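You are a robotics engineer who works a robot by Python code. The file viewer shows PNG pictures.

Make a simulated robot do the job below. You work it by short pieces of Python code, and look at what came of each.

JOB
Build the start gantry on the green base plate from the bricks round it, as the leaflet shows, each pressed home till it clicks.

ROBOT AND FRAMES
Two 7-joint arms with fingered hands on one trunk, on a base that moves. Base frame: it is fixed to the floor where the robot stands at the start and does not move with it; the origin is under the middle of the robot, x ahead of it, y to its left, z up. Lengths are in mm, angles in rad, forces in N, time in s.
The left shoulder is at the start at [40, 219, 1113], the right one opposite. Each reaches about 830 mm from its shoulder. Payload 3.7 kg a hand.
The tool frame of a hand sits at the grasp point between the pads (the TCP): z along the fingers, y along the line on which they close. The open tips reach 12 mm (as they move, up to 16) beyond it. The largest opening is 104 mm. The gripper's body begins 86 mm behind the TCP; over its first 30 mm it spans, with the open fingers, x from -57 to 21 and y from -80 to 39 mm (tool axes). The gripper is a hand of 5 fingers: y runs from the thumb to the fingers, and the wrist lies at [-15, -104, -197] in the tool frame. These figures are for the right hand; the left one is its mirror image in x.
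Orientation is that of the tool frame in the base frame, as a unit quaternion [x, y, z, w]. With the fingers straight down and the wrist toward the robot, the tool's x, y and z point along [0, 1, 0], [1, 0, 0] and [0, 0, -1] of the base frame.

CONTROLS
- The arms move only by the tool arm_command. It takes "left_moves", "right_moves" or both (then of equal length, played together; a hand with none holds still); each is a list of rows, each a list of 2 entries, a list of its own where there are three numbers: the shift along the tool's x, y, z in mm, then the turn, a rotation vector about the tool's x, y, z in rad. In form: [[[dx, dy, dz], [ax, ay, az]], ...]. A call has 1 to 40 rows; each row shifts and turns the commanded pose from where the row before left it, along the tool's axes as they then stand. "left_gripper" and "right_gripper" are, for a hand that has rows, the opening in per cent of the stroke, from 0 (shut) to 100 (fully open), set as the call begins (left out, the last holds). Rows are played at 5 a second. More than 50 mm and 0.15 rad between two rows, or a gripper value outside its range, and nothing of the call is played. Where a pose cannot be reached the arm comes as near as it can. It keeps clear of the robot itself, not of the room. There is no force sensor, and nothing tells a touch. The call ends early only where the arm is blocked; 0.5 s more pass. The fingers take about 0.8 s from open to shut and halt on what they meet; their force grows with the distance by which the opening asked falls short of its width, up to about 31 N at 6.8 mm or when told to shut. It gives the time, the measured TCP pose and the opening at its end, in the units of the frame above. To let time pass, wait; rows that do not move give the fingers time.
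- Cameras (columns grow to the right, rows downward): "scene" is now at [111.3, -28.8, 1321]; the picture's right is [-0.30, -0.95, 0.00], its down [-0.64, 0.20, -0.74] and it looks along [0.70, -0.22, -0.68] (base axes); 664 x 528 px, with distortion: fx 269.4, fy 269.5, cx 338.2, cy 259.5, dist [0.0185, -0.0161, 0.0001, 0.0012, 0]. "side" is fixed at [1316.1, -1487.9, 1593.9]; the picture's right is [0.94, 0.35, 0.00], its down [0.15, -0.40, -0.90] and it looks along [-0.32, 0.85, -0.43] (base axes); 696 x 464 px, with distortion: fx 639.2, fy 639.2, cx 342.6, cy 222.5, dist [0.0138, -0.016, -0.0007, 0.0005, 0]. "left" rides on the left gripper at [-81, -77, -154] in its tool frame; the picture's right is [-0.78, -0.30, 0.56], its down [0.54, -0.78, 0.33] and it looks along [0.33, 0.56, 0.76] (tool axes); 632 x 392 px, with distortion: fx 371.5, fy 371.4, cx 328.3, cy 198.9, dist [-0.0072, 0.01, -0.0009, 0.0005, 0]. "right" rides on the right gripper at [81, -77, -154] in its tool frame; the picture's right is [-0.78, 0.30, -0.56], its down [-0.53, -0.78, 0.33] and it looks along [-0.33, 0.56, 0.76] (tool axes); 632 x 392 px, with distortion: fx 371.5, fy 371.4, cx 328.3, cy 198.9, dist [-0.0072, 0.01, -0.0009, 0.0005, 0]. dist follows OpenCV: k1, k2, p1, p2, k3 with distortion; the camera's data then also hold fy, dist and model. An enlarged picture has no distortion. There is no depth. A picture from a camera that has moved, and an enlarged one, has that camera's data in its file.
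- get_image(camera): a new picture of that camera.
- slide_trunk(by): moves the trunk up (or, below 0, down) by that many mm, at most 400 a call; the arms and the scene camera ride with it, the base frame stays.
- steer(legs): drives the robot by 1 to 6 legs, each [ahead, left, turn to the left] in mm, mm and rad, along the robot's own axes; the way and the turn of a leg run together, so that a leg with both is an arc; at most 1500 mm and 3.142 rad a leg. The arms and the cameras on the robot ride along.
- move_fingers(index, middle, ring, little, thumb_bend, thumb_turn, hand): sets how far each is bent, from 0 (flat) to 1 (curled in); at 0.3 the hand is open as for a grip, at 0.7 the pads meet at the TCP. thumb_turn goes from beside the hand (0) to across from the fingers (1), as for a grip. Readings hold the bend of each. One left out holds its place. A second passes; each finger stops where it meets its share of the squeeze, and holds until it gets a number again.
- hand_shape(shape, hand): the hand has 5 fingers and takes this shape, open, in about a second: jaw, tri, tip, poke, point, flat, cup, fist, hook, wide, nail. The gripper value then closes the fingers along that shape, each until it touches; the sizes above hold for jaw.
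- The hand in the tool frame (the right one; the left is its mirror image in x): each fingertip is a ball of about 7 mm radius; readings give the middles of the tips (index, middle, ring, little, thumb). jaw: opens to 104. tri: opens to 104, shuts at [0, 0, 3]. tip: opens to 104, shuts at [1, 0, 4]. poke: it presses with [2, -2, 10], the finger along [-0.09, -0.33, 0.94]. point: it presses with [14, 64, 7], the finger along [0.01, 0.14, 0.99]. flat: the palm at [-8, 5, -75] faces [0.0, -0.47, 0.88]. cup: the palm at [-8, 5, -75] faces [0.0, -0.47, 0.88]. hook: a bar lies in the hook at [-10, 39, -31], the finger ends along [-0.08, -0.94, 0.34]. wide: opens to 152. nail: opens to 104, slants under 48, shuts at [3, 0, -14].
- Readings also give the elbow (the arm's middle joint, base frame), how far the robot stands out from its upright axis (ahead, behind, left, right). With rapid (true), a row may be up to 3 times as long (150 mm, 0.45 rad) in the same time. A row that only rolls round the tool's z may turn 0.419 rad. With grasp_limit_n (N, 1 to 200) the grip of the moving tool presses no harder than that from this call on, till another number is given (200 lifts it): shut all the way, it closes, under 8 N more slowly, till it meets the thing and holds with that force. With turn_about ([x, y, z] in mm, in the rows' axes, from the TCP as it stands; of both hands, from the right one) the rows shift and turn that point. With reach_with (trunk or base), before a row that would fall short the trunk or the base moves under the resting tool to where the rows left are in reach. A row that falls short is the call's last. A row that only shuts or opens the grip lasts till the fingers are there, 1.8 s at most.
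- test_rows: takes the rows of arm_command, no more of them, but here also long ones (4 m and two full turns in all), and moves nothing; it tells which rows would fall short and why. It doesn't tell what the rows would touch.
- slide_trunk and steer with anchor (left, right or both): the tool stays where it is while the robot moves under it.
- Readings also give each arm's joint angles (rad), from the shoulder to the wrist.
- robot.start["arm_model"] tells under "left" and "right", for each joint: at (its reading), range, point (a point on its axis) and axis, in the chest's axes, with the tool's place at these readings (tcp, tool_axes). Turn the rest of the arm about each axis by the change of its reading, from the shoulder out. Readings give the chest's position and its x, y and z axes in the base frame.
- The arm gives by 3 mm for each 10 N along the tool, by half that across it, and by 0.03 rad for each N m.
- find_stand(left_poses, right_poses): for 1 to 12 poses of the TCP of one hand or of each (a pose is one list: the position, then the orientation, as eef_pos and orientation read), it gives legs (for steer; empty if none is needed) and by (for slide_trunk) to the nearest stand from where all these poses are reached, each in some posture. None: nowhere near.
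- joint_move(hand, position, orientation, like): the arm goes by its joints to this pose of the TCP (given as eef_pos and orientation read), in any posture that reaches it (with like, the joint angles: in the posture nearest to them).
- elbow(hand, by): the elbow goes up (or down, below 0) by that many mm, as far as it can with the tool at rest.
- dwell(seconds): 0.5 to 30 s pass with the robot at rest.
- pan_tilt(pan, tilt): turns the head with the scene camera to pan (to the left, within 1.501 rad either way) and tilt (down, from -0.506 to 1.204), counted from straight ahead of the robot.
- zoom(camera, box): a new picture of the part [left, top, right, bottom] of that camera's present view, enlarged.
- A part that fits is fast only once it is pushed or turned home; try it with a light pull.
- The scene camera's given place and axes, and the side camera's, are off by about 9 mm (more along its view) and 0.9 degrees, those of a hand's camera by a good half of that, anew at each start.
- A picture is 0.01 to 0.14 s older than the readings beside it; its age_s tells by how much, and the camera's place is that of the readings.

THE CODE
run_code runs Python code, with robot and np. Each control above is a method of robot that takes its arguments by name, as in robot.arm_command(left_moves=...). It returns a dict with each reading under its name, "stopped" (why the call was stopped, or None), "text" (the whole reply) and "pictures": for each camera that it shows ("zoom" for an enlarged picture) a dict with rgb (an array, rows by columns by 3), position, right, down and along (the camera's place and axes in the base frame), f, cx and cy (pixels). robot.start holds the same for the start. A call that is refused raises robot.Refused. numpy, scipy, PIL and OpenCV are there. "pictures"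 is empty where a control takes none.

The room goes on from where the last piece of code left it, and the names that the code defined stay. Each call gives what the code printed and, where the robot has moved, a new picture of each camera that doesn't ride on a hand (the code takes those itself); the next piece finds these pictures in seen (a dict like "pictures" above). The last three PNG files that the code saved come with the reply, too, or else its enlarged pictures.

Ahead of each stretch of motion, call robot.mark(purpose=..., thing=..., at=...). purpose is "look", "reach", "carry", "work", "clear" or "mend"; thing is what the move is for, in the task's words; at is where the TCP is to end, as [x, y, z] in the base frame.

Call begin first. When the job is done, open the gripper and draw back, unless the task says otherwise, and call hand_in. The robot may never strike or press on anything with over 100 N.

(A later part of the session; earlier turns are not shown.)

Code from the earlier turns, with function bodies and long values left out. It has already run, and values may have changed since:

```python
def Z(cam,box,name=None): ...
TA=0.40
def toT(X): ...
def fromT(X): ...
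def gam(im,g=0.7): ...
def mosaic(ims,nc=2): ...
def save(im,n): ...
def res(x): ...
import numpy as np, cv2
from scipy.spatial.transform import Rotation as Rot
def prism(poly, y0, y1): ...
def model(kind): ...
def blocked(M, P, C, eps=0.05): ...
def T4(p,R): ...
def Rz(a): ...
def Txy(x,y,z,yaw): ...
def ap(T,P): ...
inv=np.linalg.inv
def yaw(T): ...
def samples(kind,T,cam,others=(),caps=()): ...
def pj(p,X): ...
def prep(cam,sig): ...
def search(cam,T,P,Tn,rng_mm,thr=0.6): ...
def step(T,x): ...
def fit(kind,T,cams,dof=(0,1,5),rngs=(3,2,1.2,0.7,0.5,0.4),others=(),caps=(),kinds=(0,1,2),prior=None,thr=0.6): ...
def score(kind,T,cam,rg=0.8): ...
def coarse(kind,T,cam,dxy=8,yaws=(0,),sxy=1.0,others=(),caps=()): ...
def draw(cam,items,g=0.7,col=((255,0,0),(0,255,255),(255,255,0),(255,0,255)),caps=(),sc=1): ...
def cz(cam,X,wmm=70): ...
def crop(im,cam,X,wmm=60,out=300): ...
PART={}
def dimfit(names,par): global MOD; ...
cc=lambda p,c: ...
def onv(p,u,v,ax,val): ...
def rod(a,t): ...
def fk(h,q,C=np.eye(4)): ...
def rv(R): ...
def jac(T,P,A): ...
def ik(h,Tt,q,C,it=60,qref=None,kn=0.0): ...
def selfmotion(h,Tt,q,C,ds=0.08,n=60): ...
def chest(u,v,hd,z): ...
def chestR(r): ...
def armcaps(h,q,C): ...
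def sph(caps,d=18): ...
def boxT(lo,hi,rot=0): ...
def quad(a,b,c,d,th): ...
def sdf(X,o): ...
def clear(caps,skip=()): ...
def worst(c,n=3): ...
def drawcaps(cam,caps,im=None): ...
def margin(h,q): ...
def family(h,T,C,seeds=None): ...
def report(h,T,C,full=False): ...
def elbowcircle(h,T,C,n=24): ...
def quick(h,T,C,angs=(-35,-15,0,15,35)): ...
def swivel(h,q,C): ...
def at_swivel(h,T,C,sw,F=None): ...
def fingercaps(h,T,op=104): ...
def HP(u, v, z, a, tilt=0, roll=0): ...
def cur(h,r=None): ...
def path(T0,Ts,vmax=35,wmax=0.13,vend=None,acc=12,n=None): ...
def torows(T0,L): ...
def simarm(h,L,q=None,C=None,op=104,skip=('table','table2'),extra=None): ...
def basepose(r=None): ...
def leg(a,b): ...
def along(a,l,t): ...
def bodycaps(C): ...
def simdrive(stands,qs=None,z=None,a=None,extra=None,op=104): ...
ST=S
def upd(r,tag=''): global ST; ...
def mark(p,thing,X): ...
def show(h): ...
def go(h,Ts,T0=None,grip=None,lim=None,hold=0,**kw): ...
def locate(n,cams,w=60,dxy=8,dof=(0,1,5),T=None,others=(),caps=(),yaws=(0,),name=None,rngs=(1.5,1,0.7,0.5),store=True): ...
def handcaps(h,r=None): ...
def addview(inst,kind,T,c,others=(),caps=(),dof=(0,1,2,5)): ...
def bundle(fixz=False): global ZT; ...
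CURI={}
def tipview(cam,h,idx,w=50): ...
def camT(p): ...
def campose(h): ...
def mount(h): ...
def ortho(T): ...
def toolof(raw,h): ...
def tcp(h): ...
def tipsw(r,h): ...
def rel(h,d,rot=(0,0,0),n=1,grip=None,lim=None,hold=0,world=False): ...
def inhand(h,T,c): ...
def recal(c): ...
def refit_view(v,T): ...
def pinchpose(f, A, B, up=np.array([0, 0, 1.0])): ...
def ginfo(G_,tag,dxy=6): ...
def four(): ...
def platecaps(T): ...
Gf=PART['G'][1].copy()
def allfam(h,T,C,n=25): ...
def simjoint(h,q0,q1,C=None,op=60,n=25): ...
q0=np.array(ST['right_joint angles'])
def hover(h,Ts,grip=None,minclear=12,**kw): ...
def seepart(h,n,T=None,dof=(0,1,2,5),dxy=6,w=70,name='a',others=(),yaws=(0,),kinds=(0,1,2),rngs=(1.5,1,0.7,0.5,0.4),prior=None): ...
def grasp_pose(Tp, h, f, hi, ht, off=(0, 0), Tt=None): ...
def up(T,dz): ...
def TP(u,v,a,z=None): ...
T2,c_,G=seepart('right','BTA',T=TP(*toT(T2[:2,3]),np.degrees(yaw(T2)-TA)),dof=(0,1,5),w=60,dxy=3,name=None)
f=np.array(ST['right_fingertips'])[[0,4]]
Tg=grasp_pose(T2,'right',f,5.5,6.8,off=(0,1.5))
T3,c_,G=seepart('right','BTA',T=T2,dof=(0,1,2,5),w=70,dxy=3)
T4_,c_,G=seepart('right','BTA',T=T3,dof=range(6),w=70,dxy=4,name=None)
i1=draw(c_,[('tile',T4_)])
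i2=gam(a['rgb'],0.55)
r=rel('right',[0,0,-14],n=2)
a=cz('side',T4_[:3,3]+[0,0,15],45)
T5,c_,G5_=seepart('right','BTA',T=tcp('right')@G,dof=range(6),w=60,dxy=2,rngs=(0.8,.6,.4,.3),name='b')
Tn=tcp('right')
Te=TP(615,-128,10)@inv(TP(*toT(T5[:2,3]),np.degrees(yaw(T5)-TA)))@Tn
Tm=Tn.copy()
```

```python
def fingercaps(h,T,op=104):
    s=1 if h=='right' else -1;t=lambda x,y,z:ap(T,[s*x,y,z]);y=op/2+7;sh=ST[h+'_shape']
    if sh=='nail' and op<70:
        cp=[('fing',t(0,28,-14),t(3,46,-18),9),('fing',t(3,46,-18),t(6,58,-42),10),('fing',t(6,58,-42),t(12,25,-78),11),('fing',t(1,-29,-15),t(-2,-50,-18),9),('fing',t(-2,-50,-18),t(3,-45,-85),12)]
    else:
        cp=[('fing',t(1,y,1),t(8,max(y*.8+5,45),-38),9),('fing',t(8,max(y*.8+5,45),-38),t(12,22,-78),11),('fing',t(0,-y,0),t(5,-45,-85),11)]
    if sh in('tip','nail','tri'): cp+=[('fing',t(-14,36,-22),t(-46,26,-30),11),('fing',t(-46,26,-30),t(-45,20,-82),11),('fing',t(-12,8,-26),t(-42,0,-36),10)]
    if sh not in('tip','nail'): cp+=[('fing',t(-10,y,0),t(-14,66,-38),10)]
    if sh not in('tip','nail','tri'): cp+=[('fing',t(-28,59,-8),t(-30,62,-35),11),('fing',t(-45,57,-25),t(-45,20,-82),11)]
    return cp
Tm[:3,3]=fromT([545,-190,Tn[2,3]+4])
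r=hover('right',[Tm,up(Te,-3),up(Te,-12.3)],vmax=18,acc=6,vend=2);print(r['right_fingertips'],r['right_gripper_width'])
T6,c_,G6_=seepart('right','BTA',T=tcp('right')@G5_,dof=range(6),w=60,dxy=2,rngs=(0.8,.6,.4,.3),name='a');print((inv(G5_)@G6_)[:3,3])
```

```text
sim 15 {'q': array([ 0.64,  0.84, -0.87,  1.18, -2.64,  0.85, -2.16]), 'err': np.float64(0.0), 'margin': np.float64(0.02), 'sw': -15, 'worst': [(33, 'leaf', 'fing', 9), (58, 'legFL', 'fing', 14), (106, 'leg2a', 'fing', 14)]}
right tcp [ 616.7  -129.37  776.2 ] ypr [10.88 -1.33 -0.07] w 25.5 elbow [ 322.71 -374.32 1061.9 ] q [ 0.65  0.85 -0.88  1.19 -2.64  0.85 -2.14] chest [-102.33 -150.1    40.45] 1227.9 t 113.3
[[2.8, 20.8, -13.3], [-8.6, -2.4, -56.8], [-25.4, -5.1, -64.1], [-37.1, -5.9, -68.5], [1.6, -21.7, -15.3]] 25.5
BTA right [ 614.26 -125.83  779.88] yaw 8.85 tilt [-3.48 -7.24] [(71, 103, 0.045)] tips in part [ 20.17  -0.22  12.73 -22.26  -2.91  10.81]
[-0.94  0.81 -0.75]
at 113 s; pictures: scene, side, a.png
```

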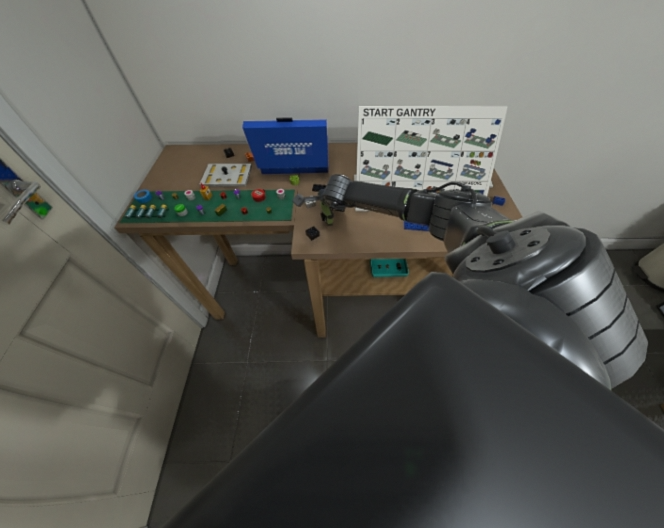

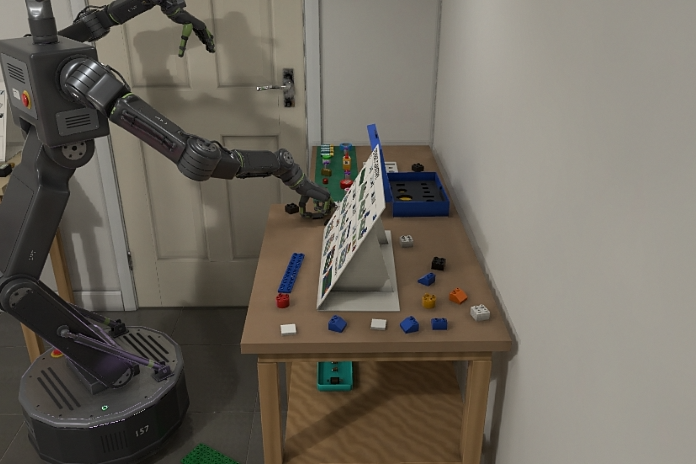

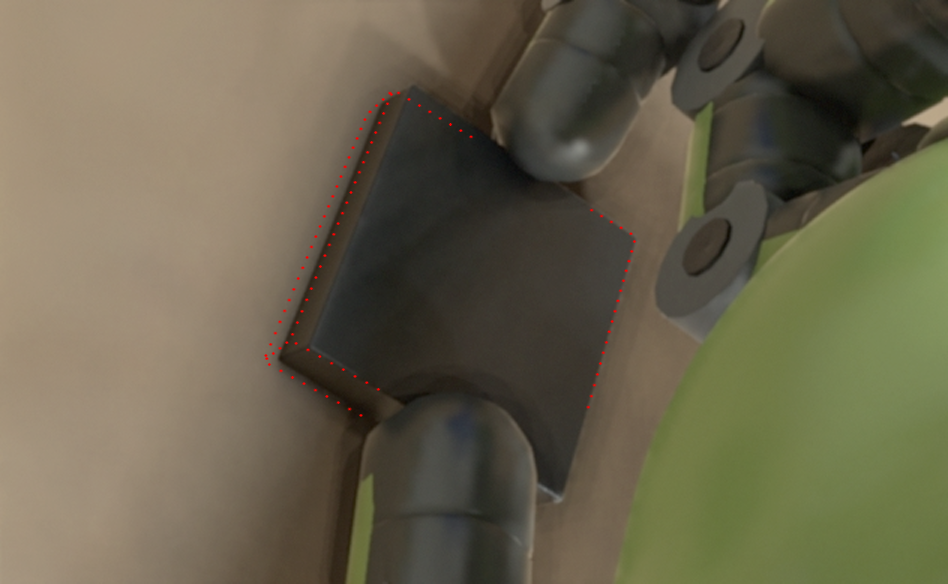

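```python
T6,c_,G6_=seepart('right','BTA',T=TP(615,-127,9.5),dof=(0,1,2,5),w=60,dxy=3,rngs=(1,0.8,.6,.4,.3),name=None);i1=draw(c_,[('tile',T6)])
r=rel('right',[0,0,0],grip=40,hold=1);print(r['right_fingertips'],r['right_gripper_width'])
T7,c_,G7_=seepart('right','BTA',T=T6,dof=(0,1,2,5),w=60,dxy=3,rngs=(1,0.8,.6,.4,.3),name=None);print((inv(G6_)@G7_)[:3,3],np.degrees(yaw(inv(G6_)@G7_)))
save(mosaic([i1,draw(c_,[('tile',T7)])]),'a')
PART['BTA'][1]=TP(*toT(T7[:2,3]),np.degrees(yaw(T7)-TA));CURI['BTA']='BTA3'
# plan the way down
C=chestR(ST);Clo=C.copy();Clo[2,3]=765
Tr=HP(300,-300,800,45);s0=simarm('right',path(tcp('right'),[up(tcp('right'),45),HP(430,-230,850,30),Tr]),op=60,skip=());print(s0)
Th=HP(263,-343,545,56)
for F in allfam('right',Th,C,12):
    for q1 in F[::6]:
        if q1[5]<0: print(q1,simjoint('right',s0['q'],q1,op=100))
```

```text
BTA right [ 615.08 -126.14  779.57] yaw 10.16 tilt [0. 0.] [(99, 101, 0.065)] tips in part [ 20.18   1.29  11.73 -22.33  -0.48  12.74]
[[1.8, 27.6, -14.1], [-8.2, -4.0, -46.8], [-25.2, -6.8, -57.0], [-36.4, -7.7, -62.3], [2.0, -28.3, -15.0]] 42.8
BTA right [ 616.52 -125.97  779.94] yaw 10.01 tilt [0. 0.] [(107, 122, 0.06)] tips in part [ 26.96   0.51   9.66 -28.94  -0.08   9.4 ]
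[ 0.04 -0.09  2.96] -0.038823009489627074
{'q': array([ 1.83,  2.17, -2.55,  2.27, -2.84,  0.45, -2.42]), 'err': np.float64(147.2), 'margin': np.float64(0.02), 'sw': 16, 'worst': [(9, 'table', 'fing', 0), (49, 'leaf', 'fing', 0), (64, 'legFL', 'fing', 0)]}
[ 0.54  0.8  -2.54  1.18 -1.08 -0.96  2.92] {'dev': 71, 'lo': array([ 263., -368.,  545.]), 'hi': array([ 375., -288.,  850.]), 'worst': [(29, 'table', 'fing', 14), (196, 'legFR', 'cam', 14)]}
[ 0.28  0.94 -2.    1.18 -1.35 -0.73  2.81] {'dev': 95, 'lo': array([ 263., -348.,  545.]), 'hi': array([ 415., -298.,  850.]), 'worst': [(-8, 'table', 'fing', 15), (168, 'leaf', 'fing', 14)]}
[-0.04  0.96 -1.44  1.18 -1.61 -0.54  2.78] {'dev': 117, 'lo': array([ 263., -343.,  545.]), 'hi': array([ 448., -298.,  850.]), 'worst': [(-22, 'table', 'fing', 15), (140, 'leaf', 'fing', 15)]}
[-0.31  0.9  -0.94  1.18 -1.97 -0.35  2.88] {'dev': 144, 'lo': array([ 263., -343.,  545.]), 'hi': array([ 473., -257.,  850.]), 'worst': [(-27, 'table', 'fing', 12), (124, 'leaf', 'fing', 15)]}
[-0.55  0.67 -0.31  1.18  2.82 -0.2  -2.32] {'dev': 218, 'lo': array([ 263., -343.,  545.]), 'hi': array([ 495., -127.,  880.]), 'worst': [(-25, 'table', 'fing', 14), (31, 'legFL', 'fing', 14)]}
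[-0.57  0.56 -0.13  1.18  2.27 -0.26 -1.92] {'dev': 249, 'lo': array([ 263., -343.,  545.]), 'hi': array([506., -91., 891.]), 'worst': [(-27, 'table', 'fing', 15), (-1, 'legFL', 'fing', 16)]}
[-0.57  0.37  0.17  1.18  1.74 -0.45 -1.67] {'dev': 318, 'lo': array([ 263., -343.,  545.]), 'hi': array([549., -32., 939.]), 'worst': [(-28, 'table', 'palm', 18), (-13, 'legFL', 'fing', 17)]}
[-0.47  0.12  0.59  1.18  1.33 -0.75 -1.69] {'dev': 433, 'lo': array([ 263., -343.,  545.]), 'hi': array([ 630.,   25., 1066.]), 'worst': [(-52, 'table', 'palm', 20), (25, 'legFL', 'fing', 19)]}
[-0.26 -0.08  1.04  1.18  0.98 -1.04 -1.85] {'dev': 559, 'lo': array([ 263., -343.,  545.]), 'hi': array([ 715.,   40., 1251.]), 'worst': [(-50, 'table', 'palm', 21), (7, 'leaf', 'fing', 19)]}
[ 0.01 -0.16  1.52  1.18  0.65 -1.25 -2.07] {'dev': 673, 'lo': array([ 263., -374.,  545.]), 'hi': array([ 750.,   18., 1445.]), 'worst': [(-37, 'table', 'palm', 21), (-14, 'leaf', 'fing', 20)]}
[ 0.28 -0.11  1.99  1.18  0.29 -1.39 -2.34] {'dev': 766, 'lo': array([ 263., -526.,  545.]), 'hi': array([ 707.,  -21., 1593.]), 'worst': [(-27, 'table', 'fing', 21), (-10, 'leaf', 'fing', 20)]}
[ 0.5   0.06  2.44  1.18 -0.09 -1.42 -2.64] {'dev': 833, 'lo': array([ 263., -703.,  545.]), 'hi': array([ 593.,  -71., 1682.]), 'worst': [(-26, 'table', 'fing', 21), (47, 'leaf', 'fing', 20)]}
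at 115 s; pictures: scene, side, a.png
```

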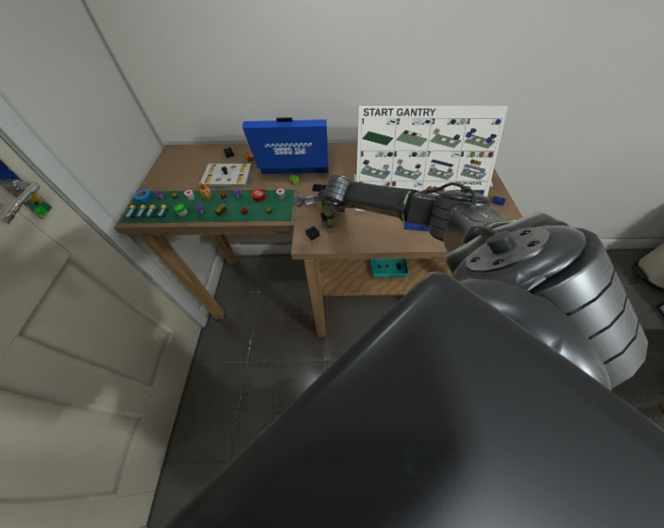

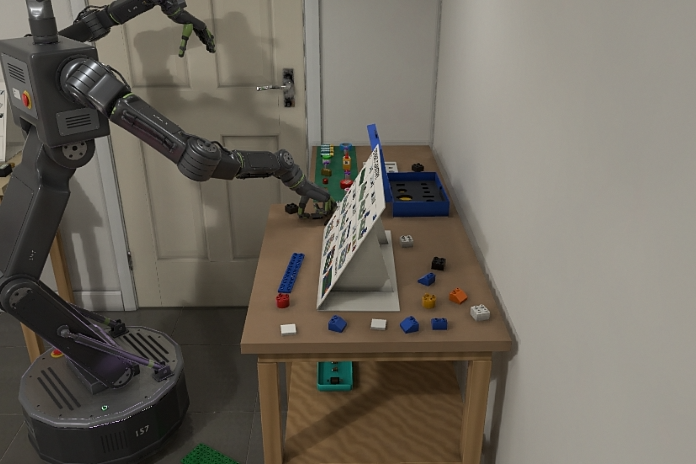

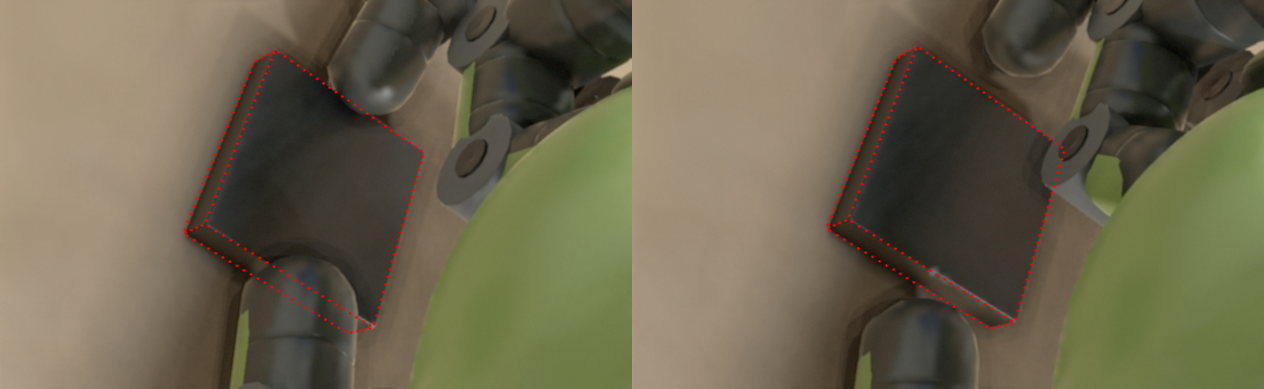

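```python
Tn=tcp('right');w1=[up(Tn,35),HP(560,-150,880,20,0,-12)]
s0=simarm('right',path(Tn,w1),op=60);print(s0)
for Tr in(HP(330,-290,860,50),HP(330,-290,860,50,0,-15),HP(360,-230,900,45,0,-20)):
    q,e=ik('right',Tr,np.array([-0.3,0.4,0.3,2.2,0.2,-1.4,0.0]),C,100);print(e)
    for q1 in selfmotion('right',Tr,q,C,0.12,30)[::4]:
        s2=simarm('right',path(Tr,[HP(290,-325,700,56),HP(263,-343,540,56)]),q1,op=100,skip=())
        print(q1,simjoint('right',s0['q'],q1,op=60),'->',s2['q'],s2['err'],s2['margin'],s2['worst'][0])
```

```text
{'q': array([ 0.46,  1.21, -0.81,  1.8 , -2.78,  0.89, -1.91]), 'err': np.float64(0.1), 'margin': np.float64(0.08), 'sw': -2, 'worst': [(49, 'leaf', 'fing', 0), (65, 'legFL', 'fing', 0), (105, 'clutter', 'fing', 0)]}
0.027566187571709748
[-1.1   0.78  0.65  2.32  0.93 -0.76 -0.  ] {'dev': 229, 'lo': array([ 330., -290.,  860.]), 'hi': array([ 560.,  -12., 1022.]), 'worst': [(72, 'table', 'fing', 3), (94, 'leaf', 'fing', 0)]} -> [-0.34  0.86 -0.85  1.15  1.03  0.32 -0.17] 0.1 0.05 (85, 'table', 'fing', 3)
[-0.87  0.55  0.66  2.32  0.97 -1.02 -0.24] {'dev': 266, 'lo': array([ 330., -290.,  860.]), 'hi': array([ 560.,   14., 1076.]), 'worst': [(85, 'table', 'fing', 3), (94, 'leaf', 'fing', 0)]} -> [-0.55  0.33  0.22  1.15  1.69 -0.5  -1.69] 0.1 0.22 (85, 'table', 'fing', 3)
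[-0.65  0.31  0.74  2.32  0.94 -1.29 -0.44] {'dev': 306, 'lo': array([ 330., -291.,  860.]), 'hi': array([ 560.,   35., 1139.]), 'worst': [(94, 'leaf', 'fing', 0), (94, 'table', 'fing', 0)]} -> [-0.48  0.16  0.52  1.15  1.4  -0.7  -1.7 ] 0.0 0.22 (85, 'table', 'fing', 3)
[-0.43  0.09  0.86  2.32  0.85 -1.55 -0.65] {'dev': 352, 'lo': array([ 330., -303.,  860.]), 'hi': array([ 581.,   50., 1206.]), 'worst': [(94, 'leaf', 'fing', 0), (94, 'table', 'fing', 0)]} -> [-0.37  0.02  0.8   1.15  1.17 -0.88 -1.77] 0.0 0.22 (85, 'table', 'fing', 3)
[-0.19 -0.08  1.02  2.32  0.72 -1.78 -0.88] {'dev': 405, 'lo': array([ 330., -337.,  860.]), 'hi': array([ 590.,   59., 1275.]), 'worst': [(94, 'leaf', 'fing', 0), (94, 'table', 'fing', 0)]} -> [-0.24 -0.08  1.06  1.15  0.98 -1.04 -1.88] 0.0 0.21 (85, 'table', 'fing', 3)
[ 0.06 -0.2   1.2   2.32  0.55 -1.95 -1.12] {'dev': 465, 'lo': array([ 330., -387.,  860.]), 'hi': array([ 583.,   63., 1341.]), 'worst': [(94, 'leaf', 'fing', 0), (94, 'table', 'fing', 0)]} -> [-0.1  -0.13  1.32  1.15  0.79 -1.16 -1.99] 0.0 0.08 (85, 'table', 'fing', 3)
0.007921798758655882
[-1.11  0.55  0.64  2.26  1.21 -0.5  -0.48] {'dev': 244, 'lo': array([ 330., -290.,  857.]), 'hi': array([ 560.,   -2., 1006.]), 'worst': [(60, 'table', 'fing', 4), (94, 'leaf', 'fing', 0)]} -> [-0.56  0.4   0.11  1.15  1.84 -0.42 -1.73] 0.0 0.05 (86, 'table', 'fing', 3)
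[-0.9   0.32  0.72  2.26  1.23 -0.8  -0.66] {'dev': 273, 'lo': array([ 330., -290.,  855.]), 'hi': array([ 560.,   23., 1062.]), 'worst': [(78, 'table', 'fing', 3), (94, 'leaf', 'fing', 0)]} -> [-0.53  0.26  0.34  1.15  1.57 -0.58 -1.68] 0.1 0.25 (86, 'table', 'fing', 3)
[-0.68  0.1   0.85  2.26  1.19 -1.11 -0.8 ] {'dev': 306, 'lo': array([ 330., -291.,  854.]), 'hi': array([ 560.,   41., 1128.]), 'worst': [(90, 'table', 'fing', 21), (94, 'leaf', 'fing', 0)]} -> [-0.45  0.11  0.61  1.15  1.32 -0.76 -1.72] 0.0 0.27 (86, 'table', 'fing', 3)
[-0.44 -0.08  1.02  2.26  1.1  -1.4  -0.94] {'dev': 350, 'lo': array([ 330., -309.,  856.]), 'hi': array([ 587.,   54., 1200.]), 'worst': [(92, 'table', 'fing', 22), (94, 'leaf', 'fing', 0)]} -> [-0.33 -0.02  0.88  1.15  1.11 -0.93 -1.8 ] 0.0 0.27 (86, 'table', 'fing', 3)
[-0.18 -0.21  1.22  2.26  0.99 -1.67 -1.1 ] {'dev': 405, 'lo': array([ 330., -349.,  859.]), 'hi': array([ 603.,   58., 1276.]), 'worst': [(94, 'leaf', 'fing', 0), (94, 'table', 'fing', 0)]} -> [-0.2  -0.1   1.14  1.15  0.92 -1.08 -1.91] 0.0 0.18 (86, 'table', 'fing', 3)
[ 0.09 -0.27  1.44  2.26  0.84 -1.9  -1.27] {'dev': 472, 'lo': array([ 330., -408.,  860.]), 'hi': array([ 597.,   59., 1351.]), 'worst': [(94, 'leaf', 'fing', 0), (94, 'table', 'fing', 0)]} -> [-0.06 -0.14  1.4   1.15  0.74 -1.19 -2.02] 0.0 0.1 (86, 'table', 'fing', 3)
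0.008345537454886285
[-1.13  0.85  0.53  2.38  0.33 -0.42  0.62] {'dev': 196, 'lo': array([ 360., -230.,  863.]), 'hi': array([560., -24., 986.]), 'worst': [(60, 'table', 'fing', 4), (94, 'leaf', 'fing', 0)]} -> [-0.41  0.82 -0.71  1.15  0.8   0.27 -0.04] 21.2 0.02 (84, 'table', 'fing', 5)
[-1.01  0.71  0.53  2.38  0.59 -0.49  0.27] {'dev': 223, 'lo': array([ 360., -230.,  865.]), 'hi': array([ 560.,   -5., 1018.]), 'worst': [(67, 'table', 'fing', 4), (94, 'leaf', 'fing', 0)]} -> [-0.4   0.82 -0.72  1.15  0.82  0.27 -0.05] 10.5 0.02 (84, 'table', 'fing', 5)
[-0.87  0.53  0.56  2.38  0.8  -0.64 -0.06] {'dev': 255, 'lo': array([ 360., -230.,  870.]), 'hi': array([ 560.,   17., 1059.]), 'worst': [(76, 'table', 'fing', 3), (94, 'leaf', 'fing', 0)]} -> [-0.32  0.87 -0.9   1.15  1.08  0.33 -0.2 ] 0.1 0.1 (84, 'table', 'fing', 5)
[-0.71  0.3   0.63  2.38  0.92 -0.87 -0.34] {'dev': 293, 'lo': array([ 360., -230.,  873.]), 'hi': array([ 560.,   37., 1112.]), 'worst': [(89, 'table', 'fing', 3), (94, 'leaf', 'fing', 0)]} -> [-0.53  0.29  0.3   1.15  1.61 -0.55 -1.68] 0.1 0.15 (84, 'table', 'fing', 5)
[-0.51  0.07  0.75  2.38  0.94 -1.13 -0.57] {'dev': 334, 'lo': array([ 360., -234.,  879.]), 'hi': array([ 560.,   54., 1171.]), 'worst': [(94, 'leaf', 'fing', 0), (94, 'table', 'fing', 0)]} -> [-0.45  0.11  0.6   1.15  1.33 -0.75 -1.72] 0.0 0.15 (84, 'table', 'fing', 5)
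[-0.29 -0.14  0.91  2.38  0.9  -1.39 -0.77] {'dev': 381, 'lo': array([ 360., -259.,  880.]), 'hi': array([ 571.,   66., 1240.]), 'worst': [(94, 'leaf', 'fing', 0), (94, 'table', 'fing', 0)]} -> [-0.33 -0.02  0.88  1.15  1.11 -0.93 -1.8 ] 0.0 0.15 (84, 'table', 'fing', 5)
[-0.03 -0.29  1.11  2.38  0.82 -1.63 -0.97] {'dev': 436, 'lo': array([ 360., -305.,  880.]), 'hi': array([ 583.,   69., 1310.]), 'worst': [(94, 'leaf', 'fing', 0), (94, 'table', 'fing', 0)]} -> [-0.2  -0.1   1.15  1.15  0.92 -1.08 -1.91] 0.0 0.12 (84, 'table', 'fing', 5)
at 115 s; pictures: none, as the robot has not moved
```

```python
mark('mend','green base plate',fromT([263,-343,10]))
w1=[up(Tn,35),HP(520,-140,930,28,0,-25)]
r=hover('right',w1)
q0=np.array(ST['right_joint angles'])
Tr=HP(345,-275,880,50,0,-18);q1,e=ik('right',Tr,np.array([-0.85,0.35,0.68,2.3,1.1,-0.75,-0.55]),C,100);print(q1,e,simjoint('right',q0,q1,op=60))
def jmove(h,T,q): return upd(robot.joint_move(hand=h,position=[float(x) for x in T[:3,3]],orientation=[float(x) for x in Rot.from_matrix(T[:3,:3]).as_quat()],like=[float(x) for x in q]),'jm')
try:
    r=jmove('right',Tr,q1);show('right');print(r['text'][:200])
except robot.Refused as e: print('refused',e)
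```

```text
sim 8 {'q': array([-0.14,  1.03, -0.1 ,  2.07, -2.84,  0.86, -2.14]), 'err': np.float64(87.3), 'margin': np.float64(0.02), 'sw': -20, 'worst': [(49, 'leaf', 'fing', 0), (65, 'legFL', 'fing', 0), (105, 'clutter', 'fing', 0)]}
Traceback (most recent call last):
  File "code74", line 3, in <module>
    r=hover('right',w1)
  File "code63", line 4, in hover
    assert sa['err']<3 and sa['worst'][0][0]>=minclear and len(L)<=40
           ^^^^^^^^^^^^^^^^^^^^^^^^^^^^^^^^^^^^^^^^^^^^^^^^^^^^^^^^^^
AssertionError
at 115 s; pictures: none, as the robot has not moved
```

```python
def jmove(h,T,q): return upd(robot.joint_move(hand=h,position=[float(x) for x in T[:3,3]],orientation=[float(x) for x in Rot.from_matrix(T[:3,:3]).as_quat()],like=[float(x) for x in q]),'jm')
w1=[up(Tn,35),HP(545,-125,895,22,0,-5)]
r=hover('right',w1)
q0=np.array(ST['right_joint angles'])
Tr=HP(345,-275,880,50,0,-18);q1,e=ik('right',Tr,np.array([-0.85,0.35,0.68,2.3,1.1,-0.75,-0.55]),C,100);print(q1,e,simjoint('right',q0,q1,op=60))
try:
    r=jmove('right',Tr,q1);show('right');print(r['text'][:200])
except robot.Refused as e: print('refused',e)
```

```text
sim 7 {'q': array([ 0.6 ,  1.16, -0.83,  1.79, -2.57,  1.02, -2.09]), 'err': np.float64(0.0), 'margin': np.float64(0.23), 'sw': -8, 'worst': [(49, 'leaf', 'fing', 0), (64, 'legFL', 'fing', 0), (105, 'clutter', 'fing', 0)]}
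right tcp [ 546.52 -128.46  894.2 ] ypr [22.37 -4.73 -0.04] w 42.4 elbow [ 320.19 -455.77 1124.9 ] q [ 0.61  1.18 -0.85  1.8  -2.55  1.01 -2.09] chest [-102.1  -150.85   40.45] 1228.5 t 116.7
[-0.9   0.38  0.71  2.28  1.23 -0.75 -0.59] 0.0028749342695645157 {'dev': 283, 'lo': array([ 345., -275.,  878.]), 'hi': array([ 545.,   40., 1097.]), 'worst': [(103, 'table', 'fing', 3), (106, 'clutter', 'fing', 1)]}
right tcp [ 344.59 -275.32  880.1 ] ypr [ 49.85 -17.91   0.04] w 42.4 elbow [ -14.2  -533.81 1035.7 ] q [-0.91  0.39  0.72  2.29  1.22 -0.75 -0.56] chest [-103.78 -151.22   40.45] 1226.7 t 121.9
t: 121.9
left_eef_pos: [86.2, 367.4, 1194.6]
left_orientation: [0.229, 0.973, -0.001, -0.002]
left_gripper_width: 103.7
left_shape: jaw
left_bend: [0.3, 0.3, 0.3, 0.3, 0.3, 0.97]
left_fingertips: [[-6
at 122 s; pictures: scene, side
```

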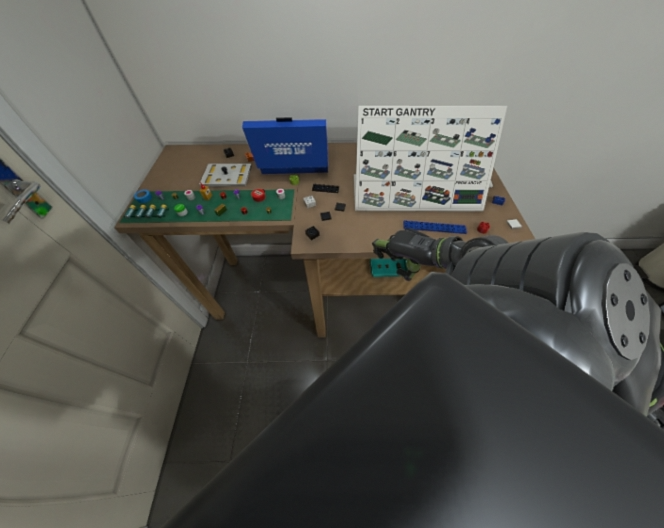

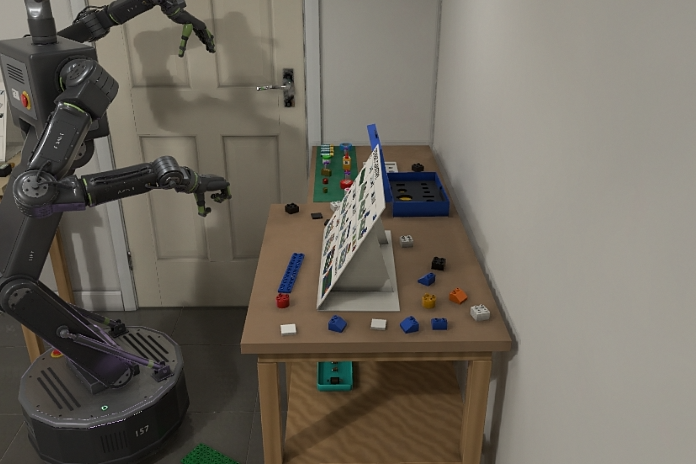

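```python
C=chestR(ST);Clo=C.copy();Clo[2,3]=768
w1=[HP(295,-320,700,56,0,-8),HP(263,-343,515,55.6)]
s2=simarm('right',path(tcp('right'),w1),op=100,skip=('floorplate',));print(s2)
s3=simarm('right',path(HP(263,-343,56,55.6),[HP(263,-343,9,55.6),HP(268,-343,40,45),HP(290,-335,70,0)]),s2['q'],Clo,skip=('floorplate',));print(s3)
s4=simarm('right',path(HP(290,-335,529,0),[HP(325,-310,680,0),HP(345,-290,830,0),HP(430,-262,850,0),HP(523,-245,825,0),HP(523,-245,792,0)]),s3['q'],C,skip=('floorplate',),extra=platecaps);print(s4)
r=hover('right',w1)
r=upd(robot.hand_shape(shape='tip',hand='right'));print(r['right_fingertips'],r['right_gripper_width'])
z=Z('right',[0,0,632,392],'a.png');print(simdrive([(-102,-151,40.5)],z=768)[1])
```

```text
{'q': array([-0.44,  0.25,  0.35,  0.99,  1.65, -0.58, -1.83]), 'err': np.float64(0.0), 'margin': np.float64(0.22), 'sw': -17, 'worst': [(85, 'table', 'fing', 4), (215, 'legFL', 'fing', 2), (216, 'shelf', 'fing', 12)]}
{'q': array([-0.28, -0.22,  0.86,  1.25,  0.57, -0.3 , -0.64]), 'err': np.float64(0.0), 'margin': np.float64(0.18), 'sw': -74, 'worst': [(237, 'shelf', 'wr', 0), (268, 'legFL', 'fing', 4), (308, 'table', 'sh', 0)]}
{'q': array([ 0.22, -0.02,  0.74,  1.73, -0.13, -1.23, -0.07]), 'err': np.float64(8.5), 'margin': np.float64(0.02), 'sw': -101, 'worst': [(-2, 'table', 'plate', 17), (38, 'leaf', 'fing', 17), (66, 'legFL', 'plate', 17)]}
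sim 13 {'q': array([-0.44,  0.25,  0.35,  0.99,  1.65, -0.58, -1.83]), 'err': np.float64(0.0), 'margin': np.float64(0.22), 'sw': -17, 'worst': [(216, 'shelf', 'fing', 12), (234, 'legFL', 'fing', 2), (252, 'leaf', 'fing', 2)]}
right tcp [ 265.81 -342.23  514.3 ] ypr [55.83  0.13  0.1 ] w 42.4 elbow [  37.98 -430.69  944.7 ] q [-0.44  0.25  0.36  0.99  1.64 -0.59 -1.83] chest [-104.7  -151.6    40.45] 1226.7 t 125.7
[[-0.4, 55.7, 3.1], [-8.2, -4.0, -46.8], [-24.9, -7.4, -54.5], [-36.4, -7.7, -62.3], [0.8, -58.3, 1.7]] 97.5
[(-4, 'floorplate', 'r_fing', 1.0), (156, 'wallL', 'l_elb', 1.0), (189, 'tabB', 'l_sh', 0.0), (228, 'shelf', 'r_wr', 0.96), (269, 'legFL', 'r_fing', 0.88)]
at 127 s; pictures: scene, side, a.png
```

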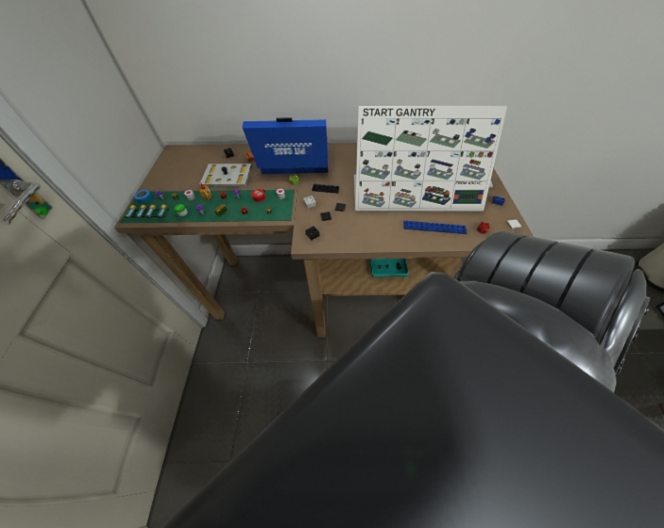

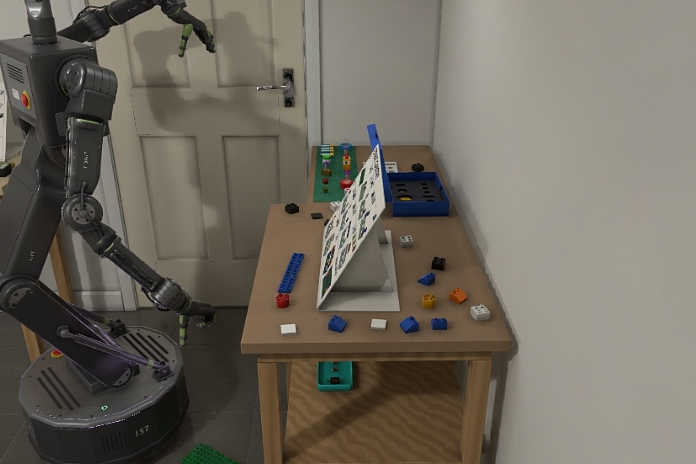

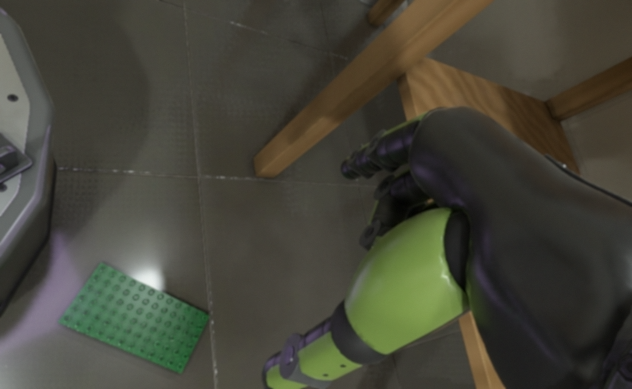

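```python
r=upd(robot.slide_trunk(by=-400));show('right');print(r['stands out'],r['trunk travel left (down, up)'])
r=upd(robot.slide_trunk(by=-60));show('right');print(r['stands out'],r['trunk travel left (down, up)'],r['right_fingertips'],r['right_gripper_width'])
PART['G'][1]=Gf
o=locate('G',['right'],140,caps=handcaps('right'),dof=(0,1,5),store=False,dxy=7,yaws=(-.02,0,.02))
G20=ginfo(inhand('right',*o[0]),'hover')
z=Z('right',[0,0,632,392],'a.png')
```

```text
right tcp [ 265.32 -343.65  115.  ] ypr [55.95  0.13  0.1 ] w 91.6 elbow [  37.67 -429.36  543.9 ] q [-0.43  0.25  0.37  0.99  1.63 -0.6  -1.83] chest [-105.77 -152.34   40.44] 826.6 t 134.5
[620.0, 469.0, 458.0, 472.0] [-65.0, 406.0]
right tcp [ 266.16 -342.7    54.1 ] ypr [55.95  0.    0.  ] w 91.6 elbow [  35.2  -431.36  481.  ] q [-0.44  0.25  0.37  0.99  1.63 -0.6  -1.83] chest [-104.56 -153.83   40.44] 767.1 t 136.0
[620.0, 479.0, 458.0, 472.0] [-5.0, 466.0] [[-0.1, 57.5, 2.2], [-8.2, -4.0, -46.8], [-24.9, -7.4, -54.5], [-36.4, -7.7, -62.3], [-0.3, -59.8, 1.1]] 91.6
G right [ 262.41 -339.91    0.  ] yaw -34.37 [(1026, 1557, 0.122)]
G right [ 262.35 -339.96    0.42] yaw -34.36 [(1091, 1554, 0.102)]
hover tool in plate [ 3.05 -0.33 56.3 ] [-0.01 -0.  ] tips [  2.94  57.17  54.1    3.57 -60.12  55.2 ] w 91.6 [0.31, 0.93, 0.95, 0.96, 0.35, 0.97] t 136.0
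at 140 s; pictures: scene, side, a.png
```

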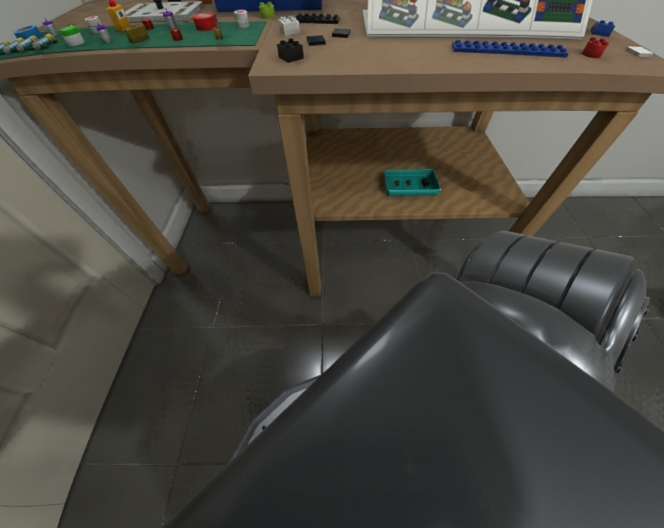

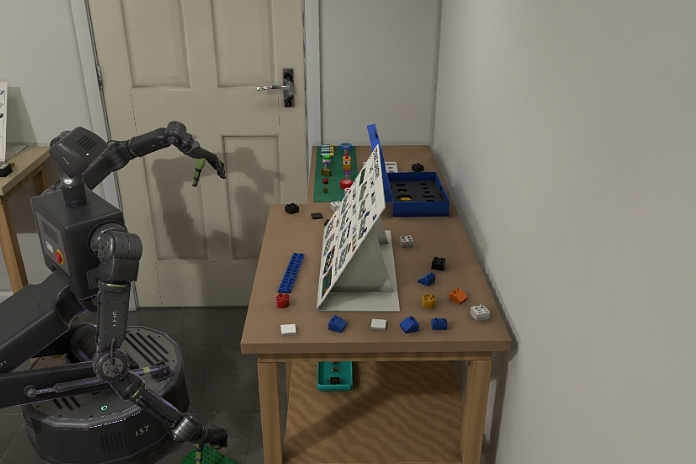

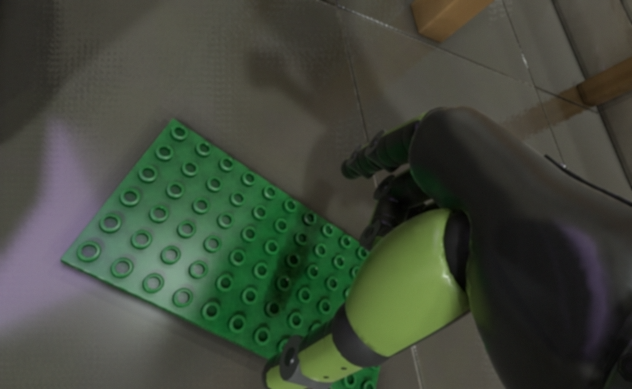

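```python
f=np.array(ST['right_fingertips'])[[0,4]]
Tgp=pinchpose(f,[0,58.0,3.0],np.array([0,-59.3,4.0]));Tn=tcp('right');Tg=Tn@G20@Tgp
print(simarm('right',path(Tn,[up(Tg,15),Tg],vmax=12),skip=('floorplate',)))
r=go('right',[up(Tg,15),Tg],T0=Tn,vmax=12,acc=6,vend=2,grip=100);G21=ginfo(inv(Tgp)@T4([0,0,-2.5],np.eye(3)),'down');print('commanded',Tgp[:3,3])
def two():
    c_=cz('right',tipsw(ST,'right')[4],45);d=cz('right',tipsw(ST,'right')[0],45);a=cz('side',tcp('right')[:3,3],45)
    save(mosaic([gam(x['rgb'],0.5) for x in(c_,d,a)]),'a')
two()
```

```text
{'q': array([-0.18,  0.24,  0.49,  0.49,  1.78, -0.68, -2.27]), 'err': np.float64(0.0), 'margin': np.float64(0.46), 'sw': 0, 'worst': [(236, 'shelf', 'wr', 0), (272, 'legFL', 'fing', 0), (308, 'table', 'sh', 0)]}
G right [ 262.17 -341.5     0.43] yaw -34.41 [(804, 1212, 0.11)]
down tool in plate [-0.02  1.26  7.9 ] [-0.17  0.02] tips [  0.89  60.45   5.62  -0.45 -59.74   6.38] w 91.6 [0.31, 0.93, 0.95, 0.96, 0.35, 0.97] t 143.5
commanded [-0.2   0.5   5.15]
at 149 s; pictures: scene, side, a.png
```

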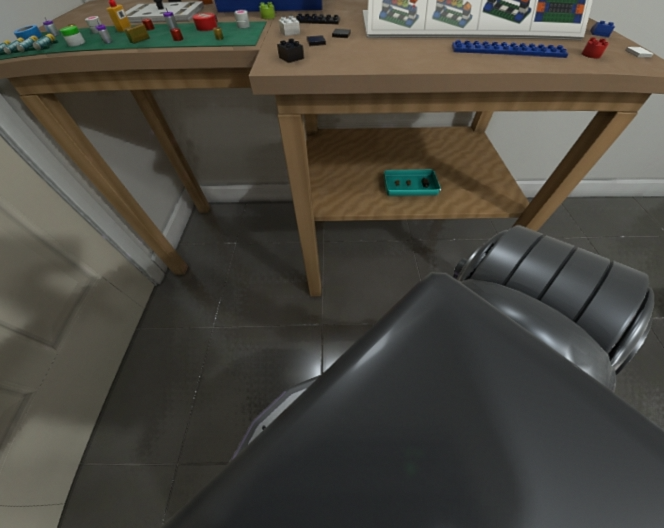

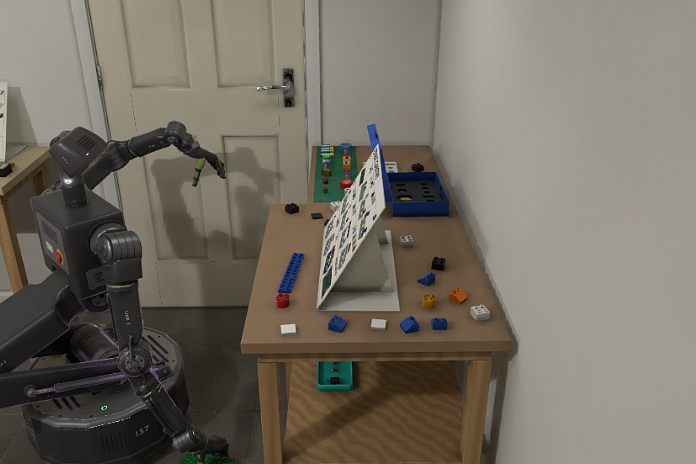

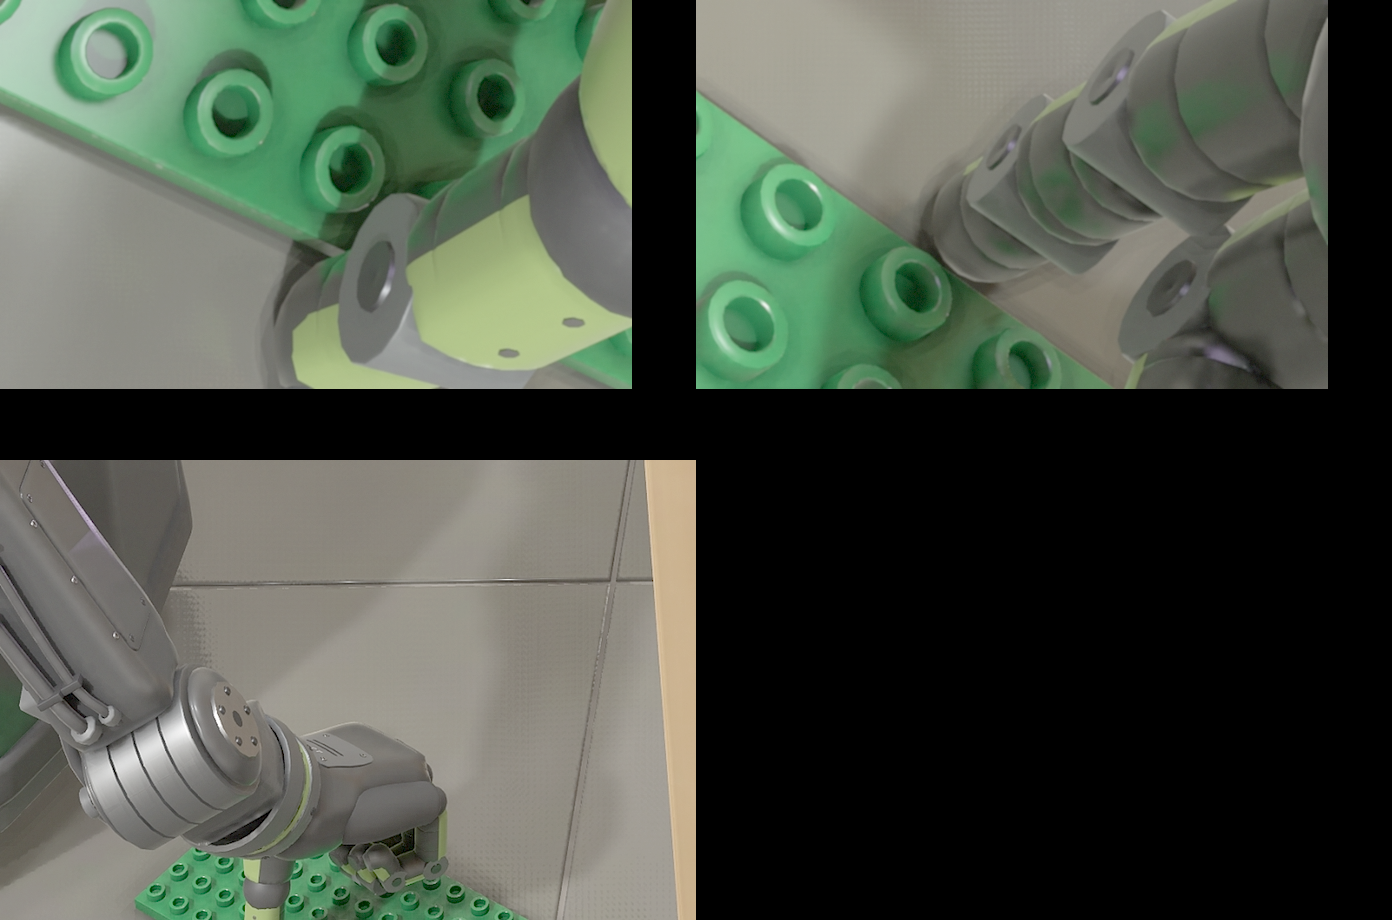

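```python
r=rel('right',[0,0,0],grip=0,lim=12,hold=3);G22=ginfo(G21,'closed')
mark('carry','green base plate',HP(523,-245,790,0)[:3,3])
r=rel('right',[0,0,-12],n=4);G23=ginfo(G22,'lift');two()
```

```text
G right [ 264.39 -338.56    0.41] yaw -34.38 [(803, 1197, 0.105)]
closed tool in plate [ 0.55 -0.23  9.97] [-0.16  0.36] tips [  0.6   51.49   7.09   0.17 -55.71   7.92] w 86.3 [0.36, 0.94, 0.96, 0.97, 0.38, 0.98] t 152.0
G right [ 262.86 -338.21    5.91] yaw -34.28 [(777, 1179, 0.1)]
lift tool in plate [ 0.55 -0.44 10.08] [-0.34  0.41] tips [  0.67  50.58   7.64  -0.43 -53.01   6.7 ] w 85.2 [0.36, 1.0, 1.0, 1.0, 0.38, 0.98] t 153.3
at 153 s; pictures: scene, side, a.png
```

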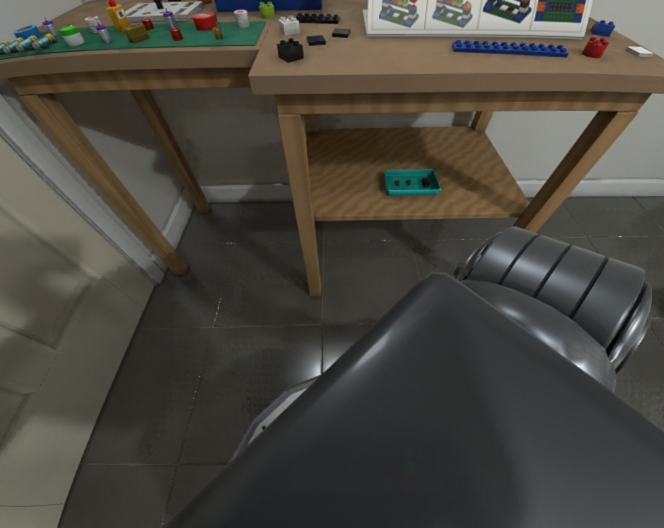

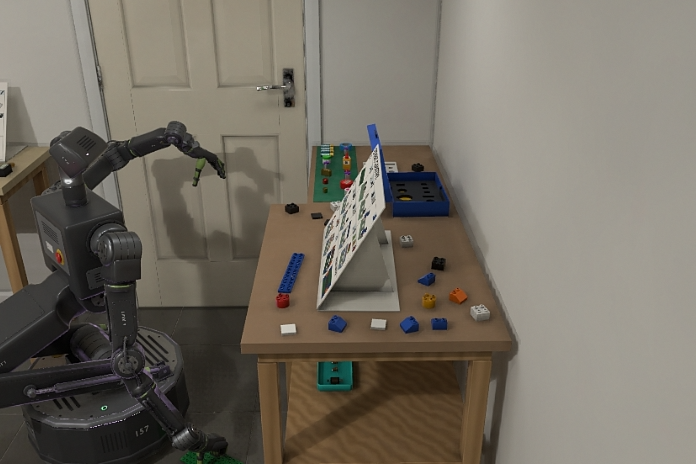

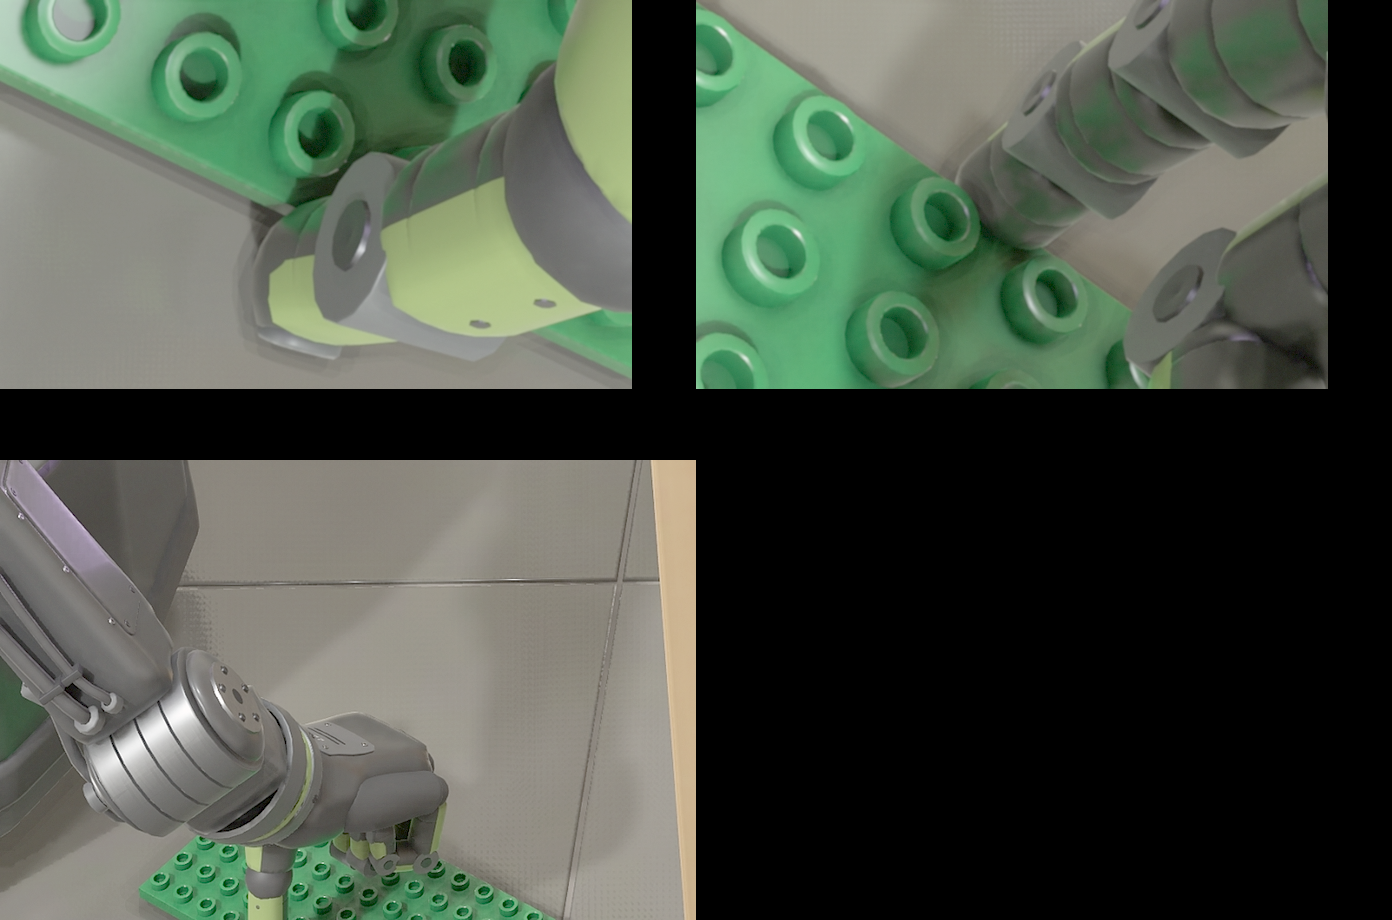

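```python
r=rel('right',[0,0,-3],grip=0,lim=8,hold=3);G24=ginfo(G23,'8N');two()
```

```text
G right [ 261.19 -339.2     9.37] yaw -34.63 [(783, 1210, 0.106)]
8N tool in plate [ 0.69 -0.31 10.  ] [-0.16  0.45] tips [  0.83  52.41   7.62  -0.37 -54.1    7.58] w 84.7 [0.36, 1.0, 1.0, 1.0, 0.38, 0.98] t 154.5
at 155 s; pictures: scene, side, a.png
```

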